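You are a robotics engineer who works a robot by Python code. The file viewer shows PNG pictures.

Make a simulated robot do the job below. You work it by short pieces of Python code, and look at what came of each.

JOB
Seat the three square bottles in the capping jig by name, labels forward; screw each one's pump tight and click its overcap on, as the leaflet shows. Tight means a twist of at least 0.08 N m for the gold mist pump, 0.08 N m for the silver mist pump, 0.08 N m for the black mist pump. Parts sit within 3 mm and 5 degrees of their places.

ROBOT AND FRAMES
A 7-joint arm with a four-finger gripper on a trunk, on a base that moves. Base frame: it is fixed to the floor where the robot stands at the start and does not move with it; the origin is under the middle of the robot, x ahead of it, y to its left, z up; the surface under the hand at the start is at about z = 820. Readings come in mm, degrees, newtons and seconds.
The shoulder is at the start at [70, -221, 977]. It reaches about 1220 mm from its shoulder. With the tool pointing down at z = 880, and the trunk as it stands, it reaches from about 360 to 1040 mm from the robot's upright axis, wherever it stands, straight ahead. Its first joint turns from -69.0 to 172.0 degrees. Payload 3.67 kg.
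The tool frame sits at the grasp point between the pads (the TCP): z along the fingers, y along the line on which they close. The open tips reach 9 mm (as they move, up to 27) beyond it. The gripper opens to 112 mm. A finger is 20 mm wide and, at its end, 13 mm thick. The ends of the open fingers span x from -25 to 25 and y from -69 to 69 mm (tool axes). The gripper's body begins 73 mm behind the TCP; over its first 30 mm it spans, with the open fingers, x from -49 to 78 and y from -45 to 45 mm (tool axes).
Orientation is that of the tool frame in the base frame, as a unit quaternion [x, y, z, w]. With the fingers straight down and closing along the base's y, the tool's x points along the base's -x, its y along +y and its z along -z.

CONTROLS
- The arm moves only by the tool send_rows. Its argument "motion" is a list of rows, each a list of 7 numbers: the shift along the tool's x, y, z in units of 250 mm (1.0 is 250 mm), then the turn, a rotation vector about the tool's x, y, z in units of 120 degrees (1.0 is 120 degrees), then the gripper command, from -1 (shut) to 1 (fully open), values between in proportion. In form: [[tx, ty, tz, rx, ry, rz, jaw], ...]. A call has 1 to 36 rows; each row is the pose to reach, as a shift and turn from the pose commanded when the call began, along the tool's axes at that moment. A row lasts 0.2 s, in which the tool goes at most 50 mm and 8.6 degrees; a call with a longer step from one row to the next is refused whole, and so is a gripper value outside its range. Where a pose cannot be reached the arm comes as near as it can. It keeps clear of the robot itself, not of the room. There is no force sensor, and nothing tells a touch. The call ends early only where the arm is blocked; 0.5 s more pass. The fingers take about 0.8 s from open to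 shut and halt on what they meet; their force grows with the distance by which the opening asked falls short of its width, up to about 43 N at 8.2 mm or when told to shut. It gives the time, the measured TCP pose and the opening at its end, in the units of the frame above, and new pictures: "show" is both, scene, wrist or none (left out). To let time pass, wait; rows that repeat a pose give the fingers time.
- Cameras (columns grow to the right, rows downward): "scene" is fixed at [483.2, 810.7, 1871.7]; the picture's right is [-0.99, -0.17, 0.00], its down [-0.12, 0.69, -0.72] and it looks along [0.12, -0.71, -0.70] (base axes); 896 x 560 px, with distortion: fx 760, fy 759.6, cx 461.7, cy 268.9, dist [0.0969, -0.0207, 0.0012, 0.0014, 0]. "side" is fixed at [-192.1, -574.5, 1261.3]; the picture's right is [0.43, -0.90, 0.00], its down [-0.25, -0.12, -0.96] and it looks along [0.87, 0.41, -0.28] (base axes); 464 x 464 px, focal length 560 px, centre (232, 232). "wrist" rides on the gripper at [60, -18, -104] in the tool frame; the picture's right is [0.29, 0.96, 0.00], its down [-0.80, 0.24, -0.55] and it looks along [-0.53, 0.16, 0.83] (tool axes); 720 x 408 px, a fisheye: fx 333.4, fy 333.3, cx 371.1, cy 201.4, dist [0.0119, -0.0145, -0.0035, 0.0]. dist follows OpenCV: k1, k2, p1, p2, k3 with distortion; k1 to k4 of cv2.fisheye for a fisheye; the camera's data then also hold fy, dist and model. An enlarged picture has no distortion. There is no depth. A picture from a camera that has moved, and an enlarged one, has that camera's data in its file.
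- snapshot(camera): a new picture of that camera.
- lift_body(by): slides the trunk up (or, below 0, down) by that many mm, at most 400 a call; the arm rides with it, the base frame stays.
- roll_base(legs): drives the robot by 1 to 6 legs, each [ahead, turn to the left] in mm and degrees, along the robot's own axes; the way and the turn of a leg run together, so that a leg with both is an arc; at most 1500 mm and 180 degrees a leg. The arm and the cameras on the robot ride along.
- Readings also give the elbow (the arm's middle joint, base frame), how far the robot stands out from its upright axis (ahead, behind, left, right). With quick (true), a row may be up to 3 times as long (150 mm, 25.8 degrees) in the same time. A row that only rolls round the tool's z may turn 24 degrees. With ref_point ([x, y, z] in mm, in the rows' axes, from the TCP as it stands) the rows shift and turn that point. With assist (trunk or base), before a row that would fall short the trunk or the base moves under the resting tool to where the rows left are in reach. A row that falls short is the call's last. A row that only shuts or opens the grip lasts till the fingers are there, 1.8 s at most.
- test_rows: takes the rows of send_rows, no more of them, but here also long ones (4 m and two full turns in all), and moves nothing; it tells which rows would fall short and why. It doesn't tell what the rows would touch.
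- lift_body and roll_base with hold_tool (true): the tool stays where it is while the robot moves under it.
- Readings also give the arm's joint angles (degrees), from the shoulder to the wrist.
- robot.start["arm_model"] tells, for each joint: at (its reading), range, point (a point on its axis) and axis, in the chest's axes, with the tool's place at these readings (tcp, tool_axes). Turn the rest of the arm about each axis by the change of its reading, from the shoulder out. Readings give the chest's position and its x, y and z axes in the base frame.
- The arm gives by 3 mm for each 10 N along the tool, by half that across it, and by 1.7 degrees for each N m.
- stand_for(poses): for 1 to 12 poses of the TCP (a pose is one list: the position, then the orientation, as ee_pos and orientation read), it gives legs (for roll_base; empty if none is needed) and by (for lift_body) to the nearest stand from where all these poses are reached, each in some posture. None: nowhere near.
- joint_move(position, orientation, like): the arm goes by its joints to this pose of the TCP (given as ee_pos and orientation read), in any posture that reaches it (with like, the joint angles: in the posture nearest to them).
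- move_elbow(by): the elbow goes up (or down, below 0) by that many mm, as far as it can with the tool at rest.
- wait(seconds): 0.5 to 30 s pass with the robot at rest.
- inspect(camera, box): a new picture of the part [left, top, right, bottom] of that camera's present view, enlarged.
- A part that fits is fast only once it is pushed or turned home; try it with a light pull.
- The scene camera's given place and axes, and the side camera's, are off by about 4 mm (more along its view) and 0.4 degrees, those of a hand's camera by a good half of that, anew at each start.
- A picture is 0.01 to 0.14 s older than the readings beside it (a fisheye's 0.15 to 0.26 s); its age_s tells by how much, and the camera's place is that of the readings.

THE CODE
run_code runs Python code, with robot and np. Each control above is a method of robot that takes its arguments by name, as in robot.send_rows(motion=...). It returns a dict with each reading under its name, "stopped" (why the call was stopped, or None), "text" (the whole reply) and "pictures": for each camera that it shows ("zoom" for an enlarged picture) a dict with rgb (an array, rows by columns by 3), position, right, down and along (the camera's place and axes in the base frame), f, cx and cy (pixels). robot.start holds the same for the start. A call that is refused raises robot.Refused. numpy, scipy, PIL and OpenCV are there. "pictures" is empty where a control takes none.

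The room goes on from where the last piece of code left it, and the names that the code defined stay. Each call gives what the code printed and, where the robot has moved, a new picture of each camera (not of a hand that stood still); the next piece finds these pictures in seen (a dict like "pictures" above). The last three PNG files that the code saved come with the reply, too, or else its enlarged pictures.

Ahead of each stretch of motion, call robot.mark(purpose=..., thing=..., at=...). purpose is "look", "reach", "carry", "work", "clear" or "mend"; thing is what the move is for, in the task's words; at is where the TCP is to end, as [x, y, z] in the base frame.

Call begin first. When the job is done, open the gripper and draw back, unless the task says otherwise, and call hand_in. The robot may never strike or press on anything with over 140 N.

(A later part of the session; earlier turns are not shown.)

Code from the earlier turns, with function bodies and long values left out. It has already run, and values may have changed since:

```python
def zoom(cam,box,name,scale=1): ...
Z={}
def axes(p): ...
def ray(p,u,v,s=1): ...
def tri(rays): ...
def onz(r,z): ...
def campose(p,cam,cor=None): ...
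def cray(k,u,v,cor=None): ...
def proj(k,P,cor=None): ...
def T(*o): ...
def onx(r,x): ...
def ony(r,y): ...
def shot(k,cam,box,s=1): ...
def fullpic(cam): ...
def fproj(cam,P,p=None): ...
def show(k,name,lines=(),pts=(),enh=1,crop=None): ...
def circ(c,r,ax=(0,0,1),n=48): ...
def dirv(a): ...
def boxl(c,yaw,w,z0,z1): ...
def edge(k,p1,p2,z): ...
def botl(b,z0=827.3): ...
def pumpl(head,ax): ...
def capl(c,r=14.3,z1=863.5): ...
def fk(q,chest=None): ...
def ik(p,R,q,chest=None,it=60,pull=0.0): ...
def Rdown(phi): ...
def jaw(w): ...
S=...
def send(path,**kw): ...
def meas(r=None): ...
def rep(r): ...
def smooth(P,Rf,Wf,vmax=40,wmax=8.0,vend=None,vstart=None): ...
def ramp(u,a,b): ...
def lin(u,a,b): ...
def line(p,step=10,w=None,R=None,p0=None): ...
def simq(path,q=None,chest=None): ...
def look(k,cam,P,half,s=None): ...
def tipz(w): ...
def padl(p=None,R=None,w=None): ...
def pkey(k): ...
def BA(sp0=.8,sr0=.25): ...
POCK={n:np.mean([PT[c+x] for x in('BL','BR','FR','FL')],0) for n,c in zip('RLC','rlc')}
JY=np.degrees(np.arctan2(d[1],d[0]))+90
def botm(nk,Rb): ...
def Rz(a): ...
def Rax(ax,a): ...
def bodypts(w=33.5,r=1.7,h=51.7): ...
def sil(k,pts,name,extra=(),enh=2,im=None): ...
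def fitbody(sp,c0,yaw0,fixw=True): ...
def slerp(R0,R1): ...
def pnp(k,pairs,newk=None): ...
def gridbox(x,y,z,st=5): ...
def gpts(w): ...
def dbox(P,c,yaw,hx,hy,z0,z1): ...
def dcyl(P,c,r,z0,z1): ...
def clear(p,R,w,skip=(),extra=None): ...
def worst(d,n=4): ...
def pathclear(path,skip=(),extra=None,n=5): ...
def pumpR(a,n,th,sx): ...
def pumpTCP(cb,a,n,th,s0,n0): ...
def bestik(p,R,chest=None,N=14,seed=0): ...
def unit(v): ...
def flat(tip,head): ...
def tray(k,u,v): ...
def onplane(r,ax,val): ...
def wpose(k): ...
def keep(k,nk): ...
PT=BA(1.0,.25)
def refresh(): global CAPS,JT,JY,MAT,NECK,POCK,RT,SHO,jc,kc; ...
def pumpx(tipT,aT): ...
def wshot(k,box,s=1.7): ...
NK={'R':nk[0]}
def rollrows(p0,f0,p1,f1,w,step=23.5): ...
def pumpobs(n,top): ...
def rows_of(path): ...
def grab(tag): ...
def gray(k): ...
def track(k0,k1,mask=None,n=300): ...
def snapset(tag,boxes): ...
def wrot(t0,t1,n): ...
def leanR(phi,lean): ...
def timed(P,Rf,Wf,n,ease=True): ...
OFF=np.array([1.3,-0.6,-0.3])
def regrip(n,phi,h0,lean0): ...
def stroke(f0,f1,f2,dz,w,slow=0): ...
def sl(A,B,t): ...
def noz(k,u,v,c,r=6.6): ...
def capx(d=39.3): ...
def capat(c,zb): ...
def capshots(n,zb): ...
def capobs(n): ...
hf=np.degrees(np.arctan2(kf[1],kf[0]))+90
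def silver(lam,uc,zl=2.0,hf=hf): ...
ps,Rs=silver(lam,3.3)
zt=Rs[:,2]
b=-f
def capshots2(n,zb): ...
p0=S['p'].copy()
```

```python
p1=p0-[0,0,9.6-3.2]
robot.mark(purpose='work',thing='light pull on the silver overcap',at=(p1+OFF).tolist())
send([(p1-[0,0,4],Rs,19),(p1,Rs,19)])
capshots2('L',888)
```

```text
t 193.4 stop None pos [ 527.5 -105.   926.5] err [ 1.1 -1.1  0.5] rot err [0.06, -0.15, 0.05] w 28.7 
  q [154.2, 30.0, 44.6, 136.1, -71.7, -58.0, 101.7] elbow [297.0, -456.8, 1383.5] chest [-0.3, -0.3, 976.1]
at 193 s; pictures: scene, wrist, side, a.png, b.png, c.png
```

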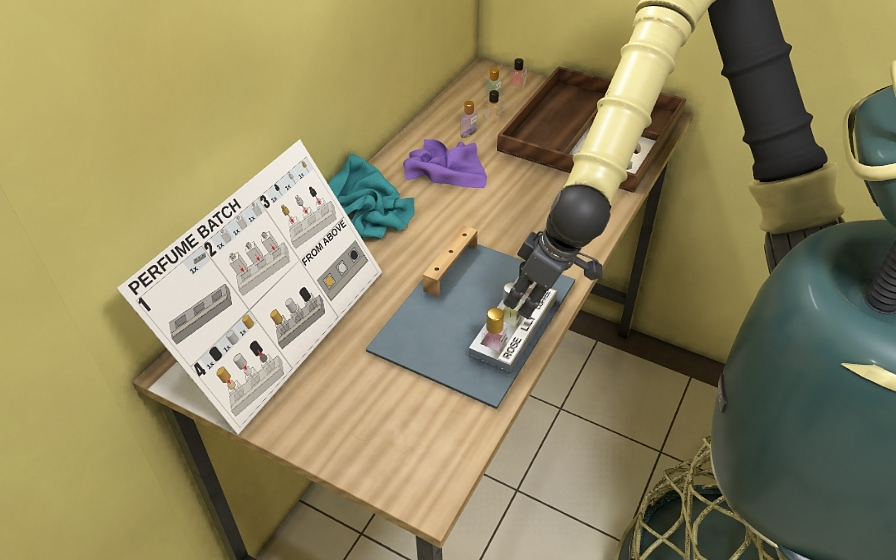

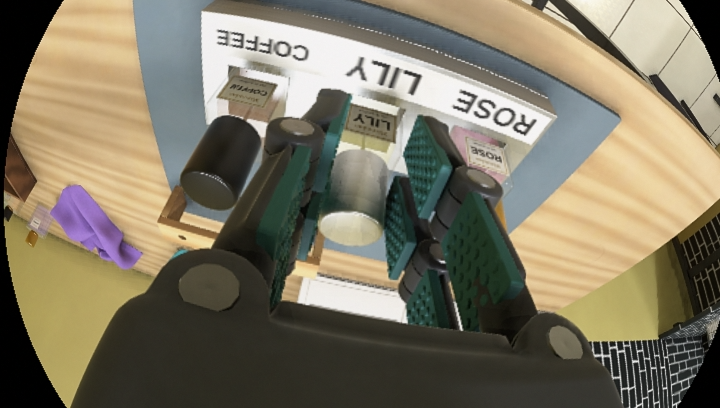

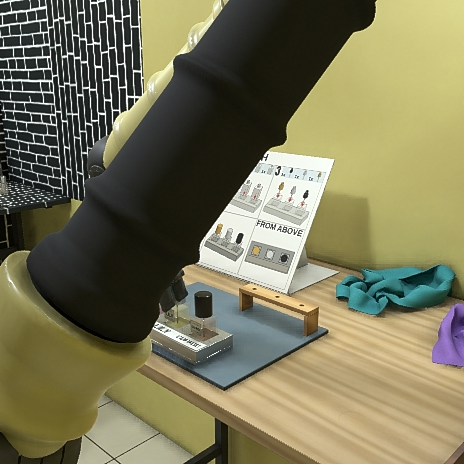

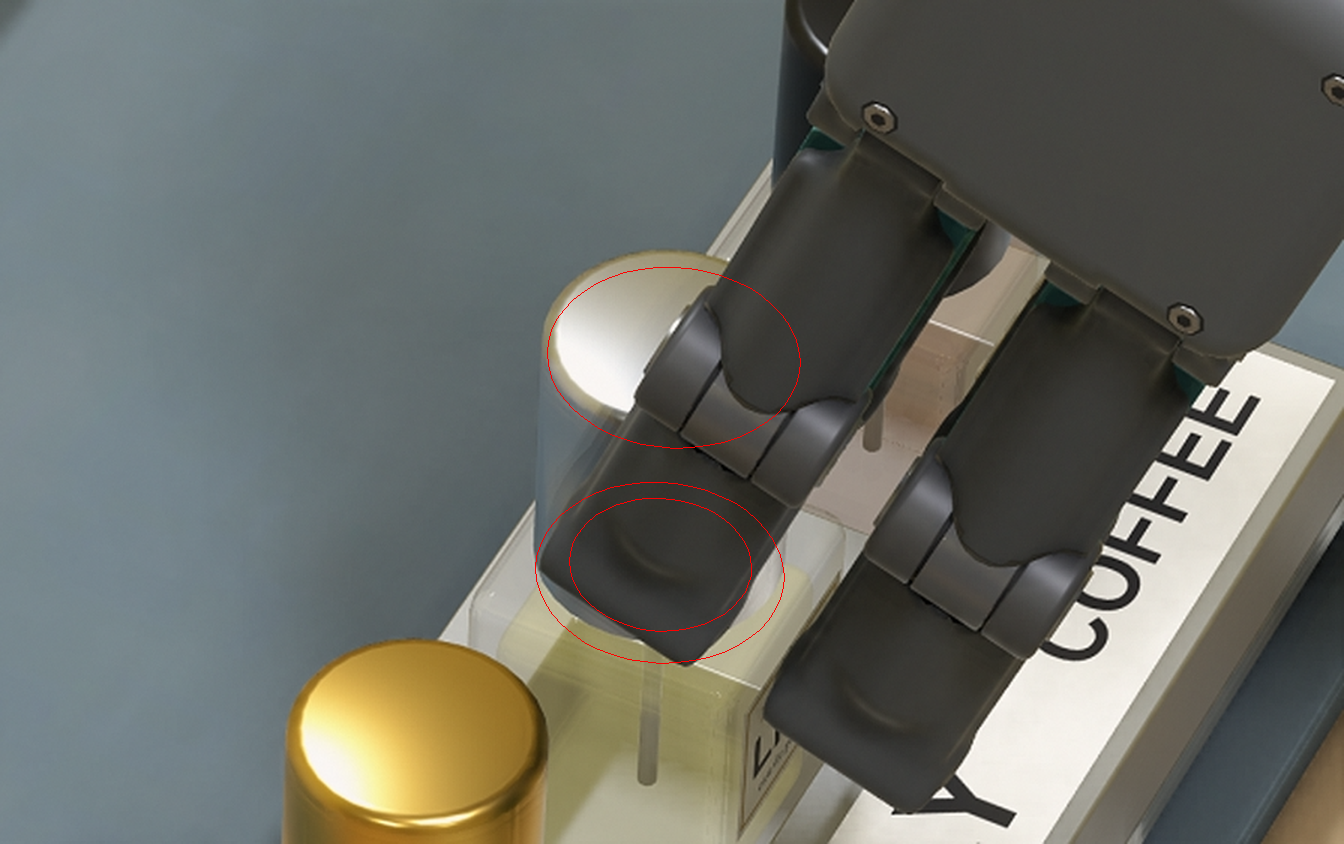

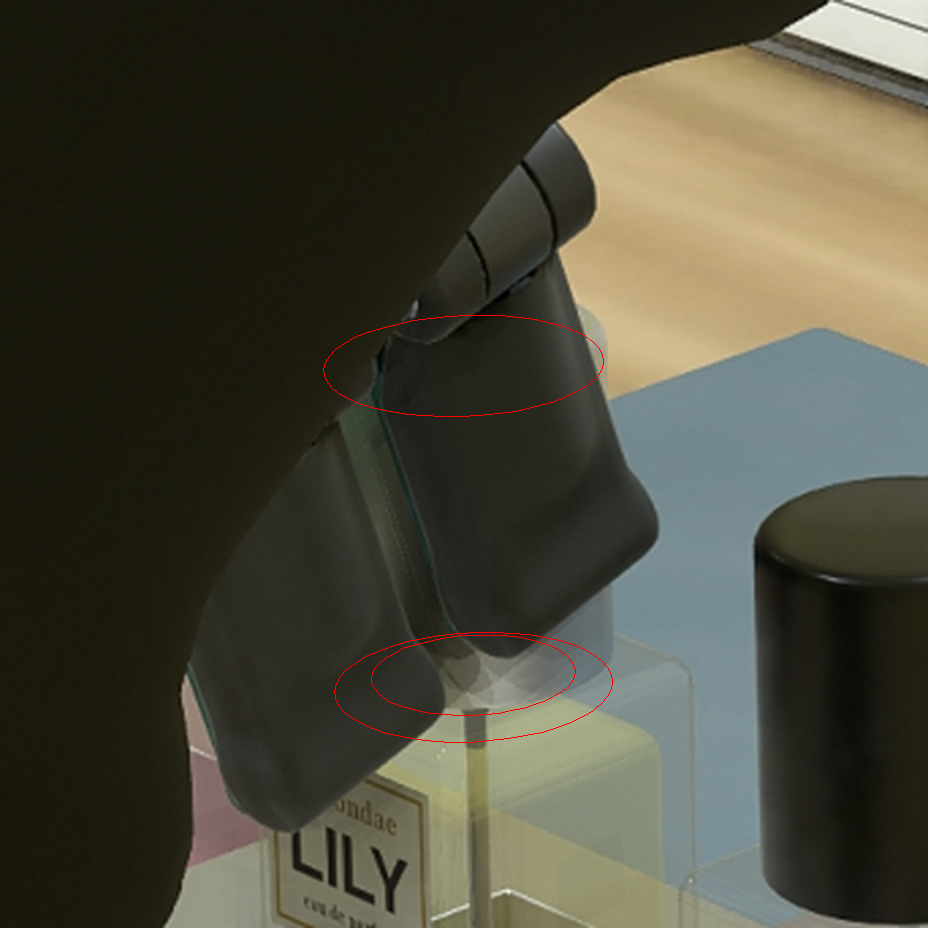

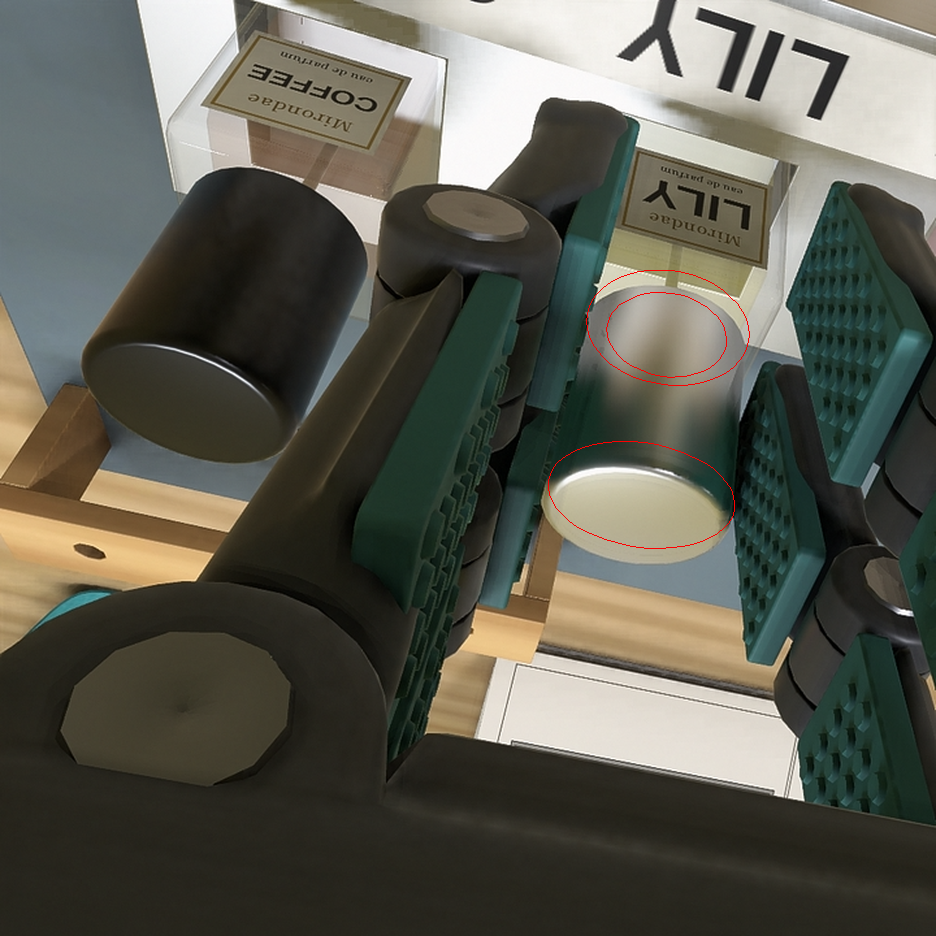

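```python
capobs('L')
g0=S['p']-[0,0,4.0]
robot.mark(purpose='clear',thing='silver overcap on LILY',at=(g0+OFF).tolist())
send([(g0,Rs,19),(g0,Rs,41)])
endp=np.array([490.,-105,1050]);Re=leanR(hf,-19)
path=smooth([g0,g0-zt*32,g0-zt*70,endp],lambda u:Re,lambda u:41+59*lin(u,.45,1),vend=14,vmax=34,vstart=9)
print(len(path),pathclear([(p+OFF,R,w) for p,R,w in path],n=5));t=robot.test_rows(motion=rows_of(path))['text'];print(t[:100])
if 'every row' in t:
    robot.mark(purpose='clear',thing='the three capped bottles',at=endp.tolist())
    send(path)
look('s1','scene',np.array([550,-113,880]),90);look('d1','side',np.array([550,-113,880]),100);wshot('w1',[170,0,570,300],1.3)
show('s1','a.png');show('d1','b.png');show('w1','c.png')
```

```text
t 194.2 stop None pos [ 529.7 -104.   921.6] err [ 3.3 -0.1 -0.4] rot err [0.08, -0.03, 0.05] w 41.7 
  q [154.0, 29.8, 44.4, 136.3, -72.1, -57.5, 102.1] elbow [297.3, -458.0, 1383.4] chest [-0.2, -0.1, 976.3]
6 [('pumpL', (5.8, 0)), ('pumpR', (17.4, 0)), ('pumpC', (17.5, 0)), ('neckL', (17.8, 0)), ('botL', (21.8, 0))]
every row is in reach
t 195.9 stop None pos [ 491.5 -105.7 1051.4] err [ 1.5 -0.7  1.4] rot err [0.29, -0.18, 0.09] w 99.6 
  q [155.2, 39.6, 61.2, 132.2, -61.4, -77.0, 96.6] elbow [263.0, -525.6, 1347.8] chest [-0.2, -0.3, 976.4]
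at 196 s; pictures: scene, wrist, side, a.png, b.png, c.png
```

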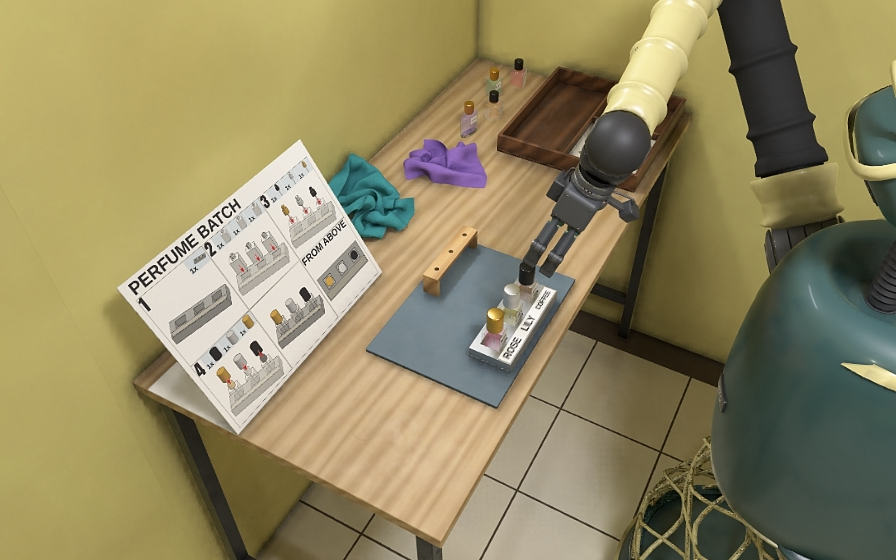

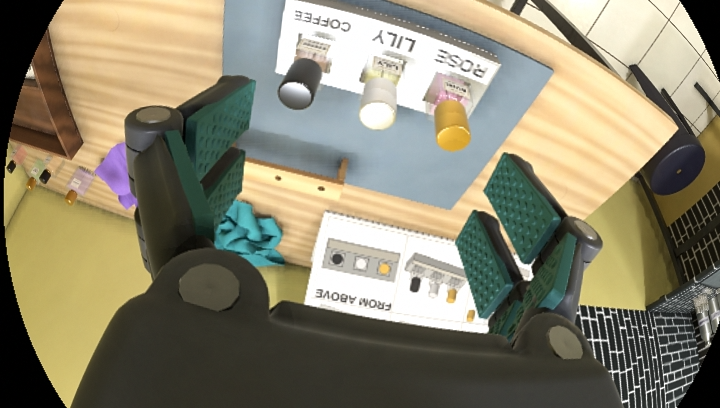

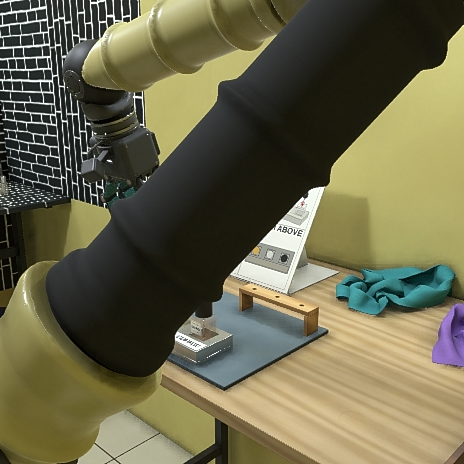

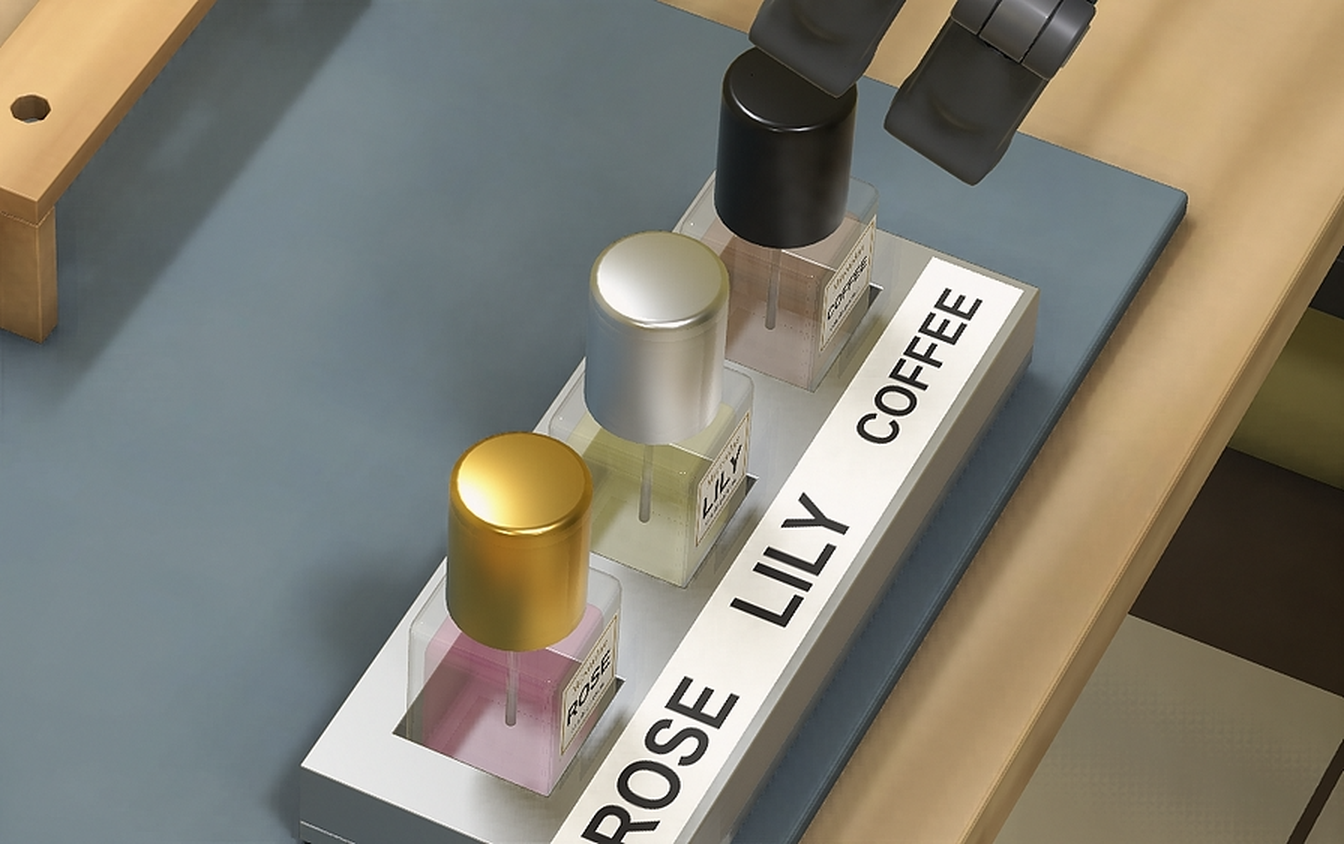

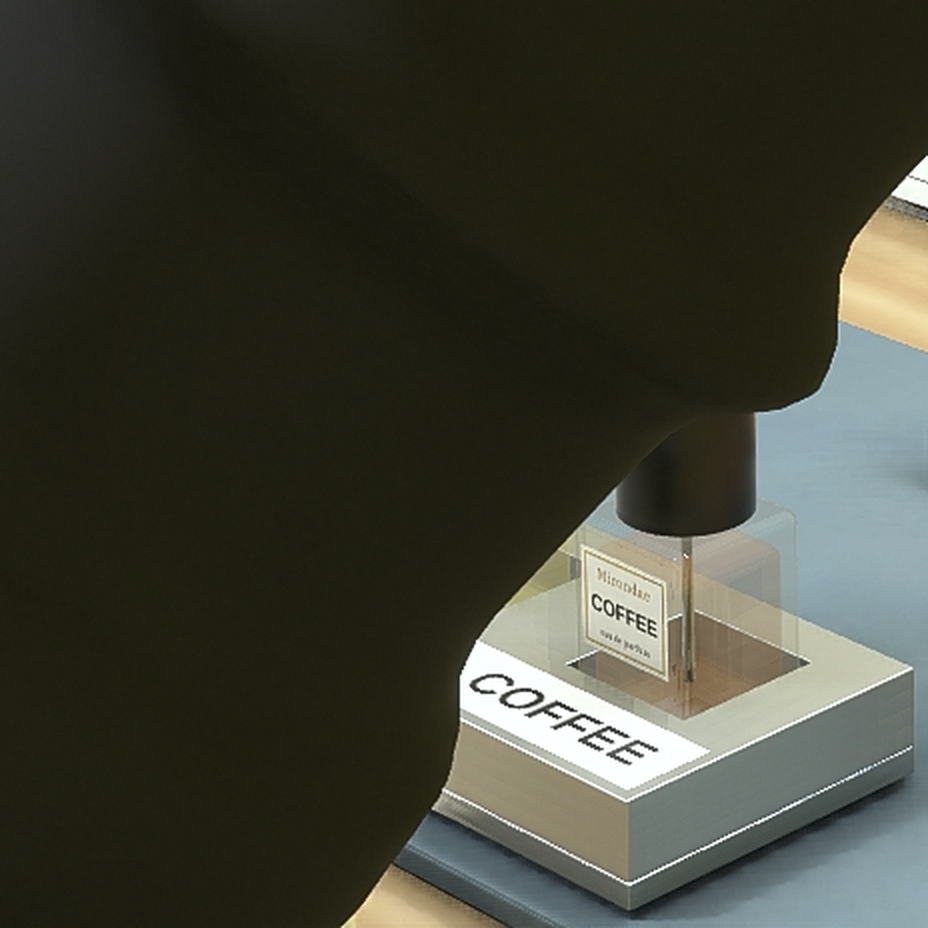

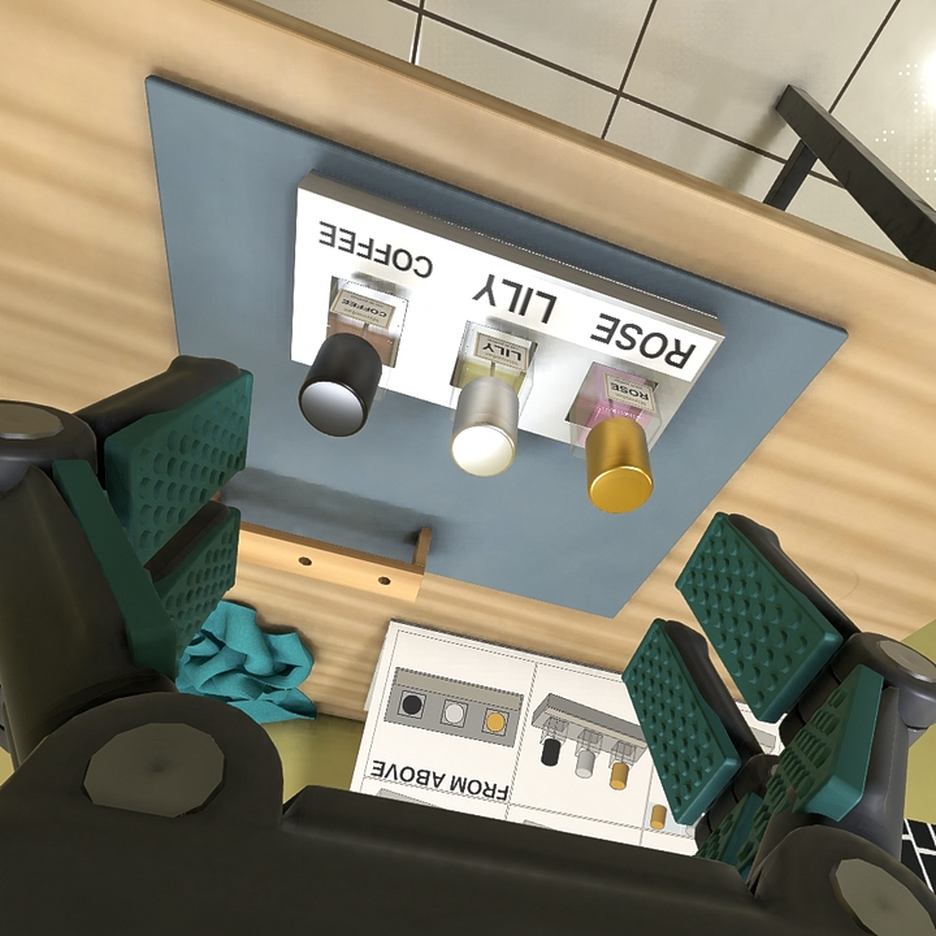

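```python
L=[]
for n in 'RLC': L+=capat(POCK[n],888)+boxl(POCK[n],JY,33.3,853.7,887)
look('s1','scene',np.array([555,-108,888]),72);show('s1','a.png',lines=L)
wshot('w1',[265,15,495,160],1.6);show('w1','b.png')
look('s2','scene',np.array([690,-240,860]),90);show('s2','c.png',pts=[PT[k] for k in('kFL','kBL','kFR','kBR','h1','h2','h3')])
print(Z['w1']['rgb'].shape)
```

```text
(720, 720, 3)
at 196 s; pictures: a.png, b.png, c.png
```

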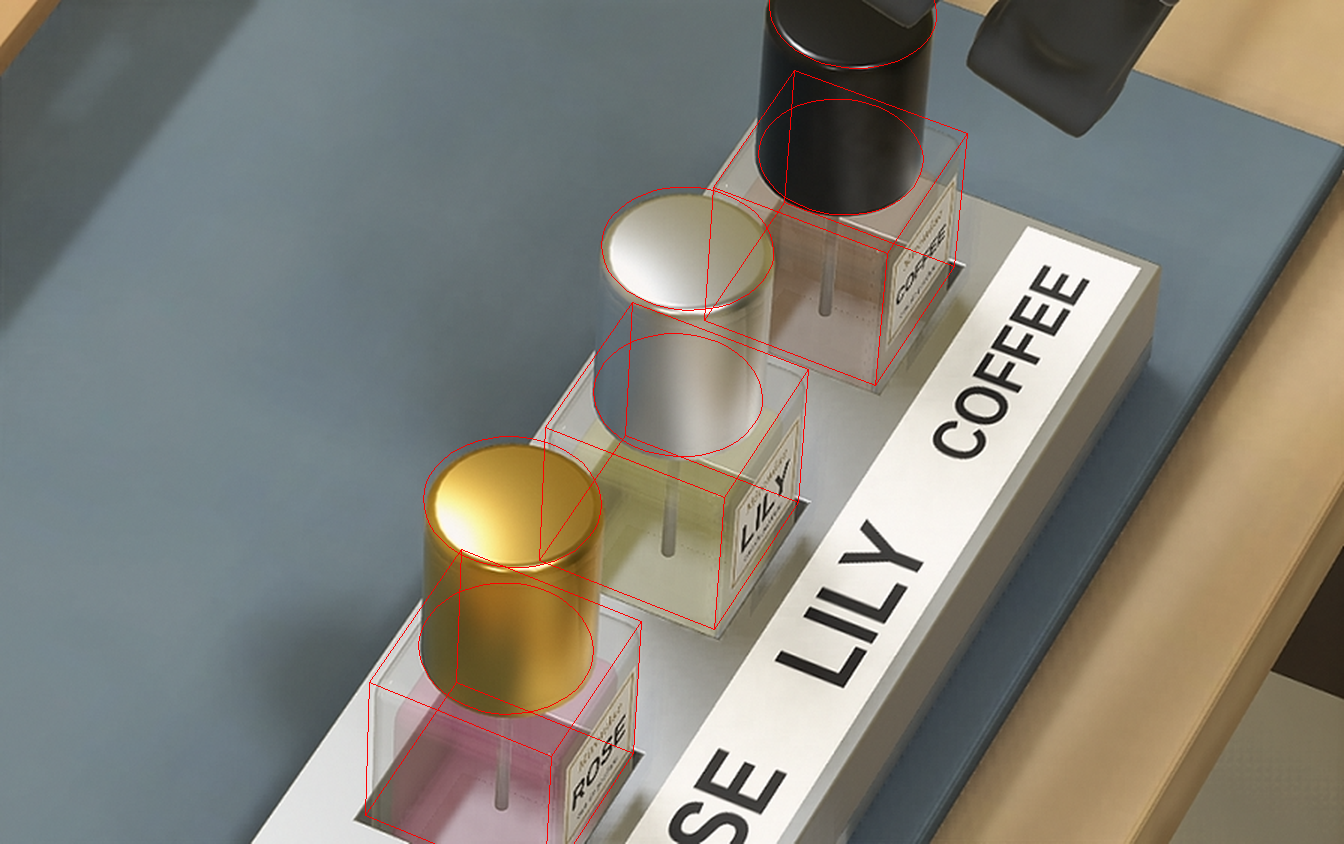

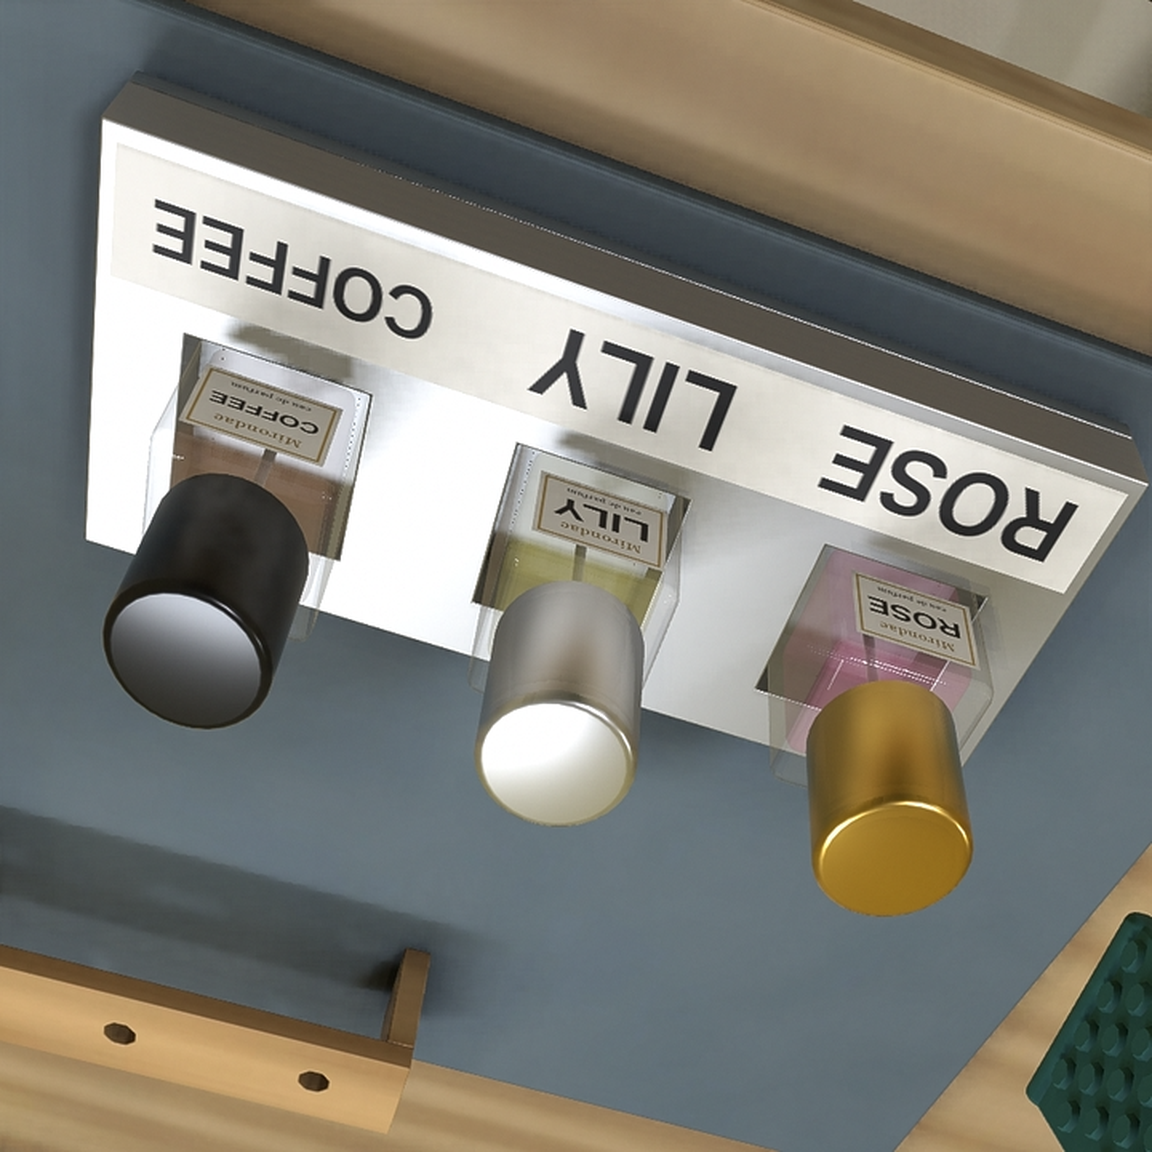

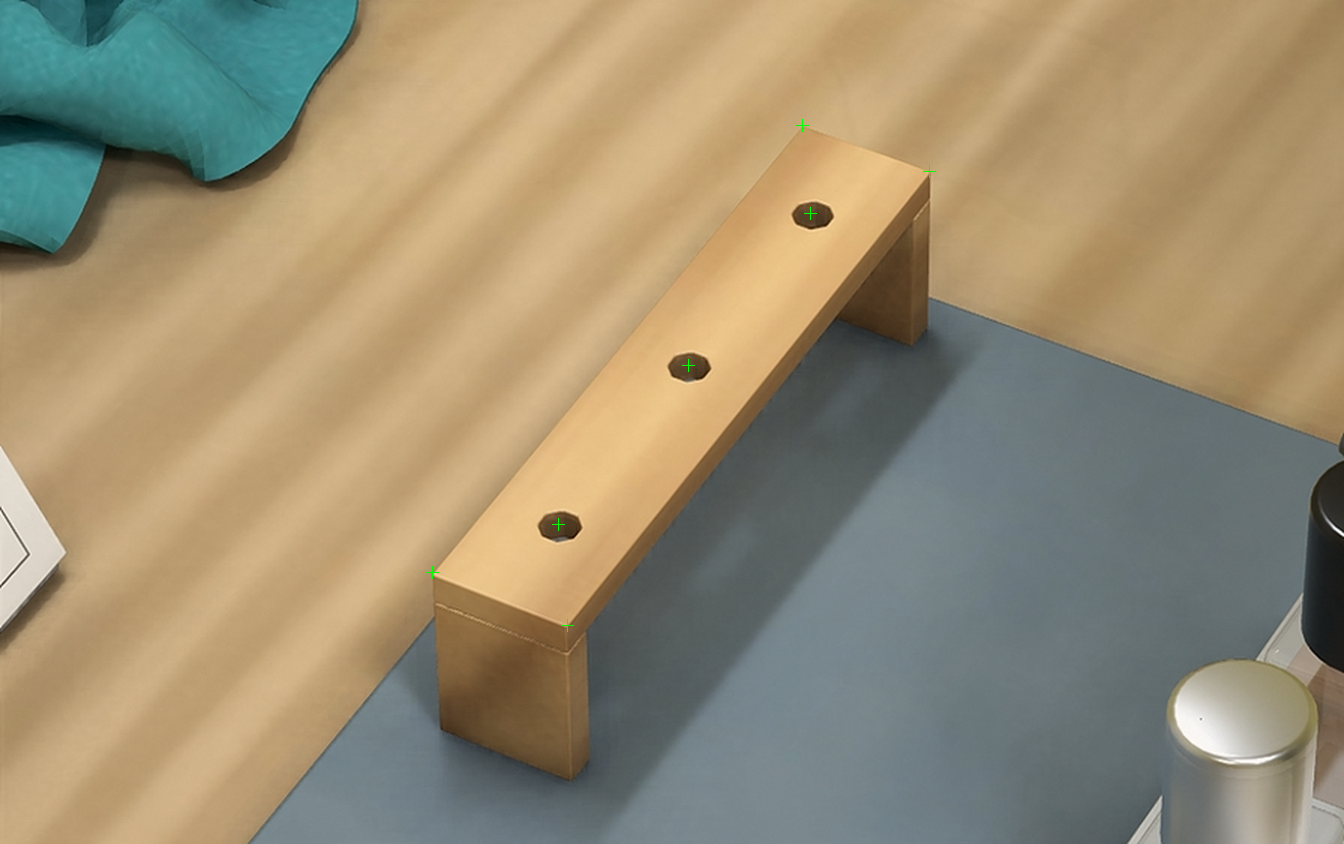

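```python
j=edge('w1',(104,119),(1148,484),853.7)[0]
for n,p1_,p2_ in(('COFFEE',(181,423),(323,465)),('LILY',(533,528),(663,570)),('ROSE',(857,630),(979,670))):
    print(n,round(edge('w1',p1_,p2_,879)[0]-j,1))
```

```text
COFFEE 1.3
LILY -0.2
ROSE -0.5
at 196 s; pictures: none, as the robot has not moved
```

Request:
hand_in()

```text
Handed in.
```

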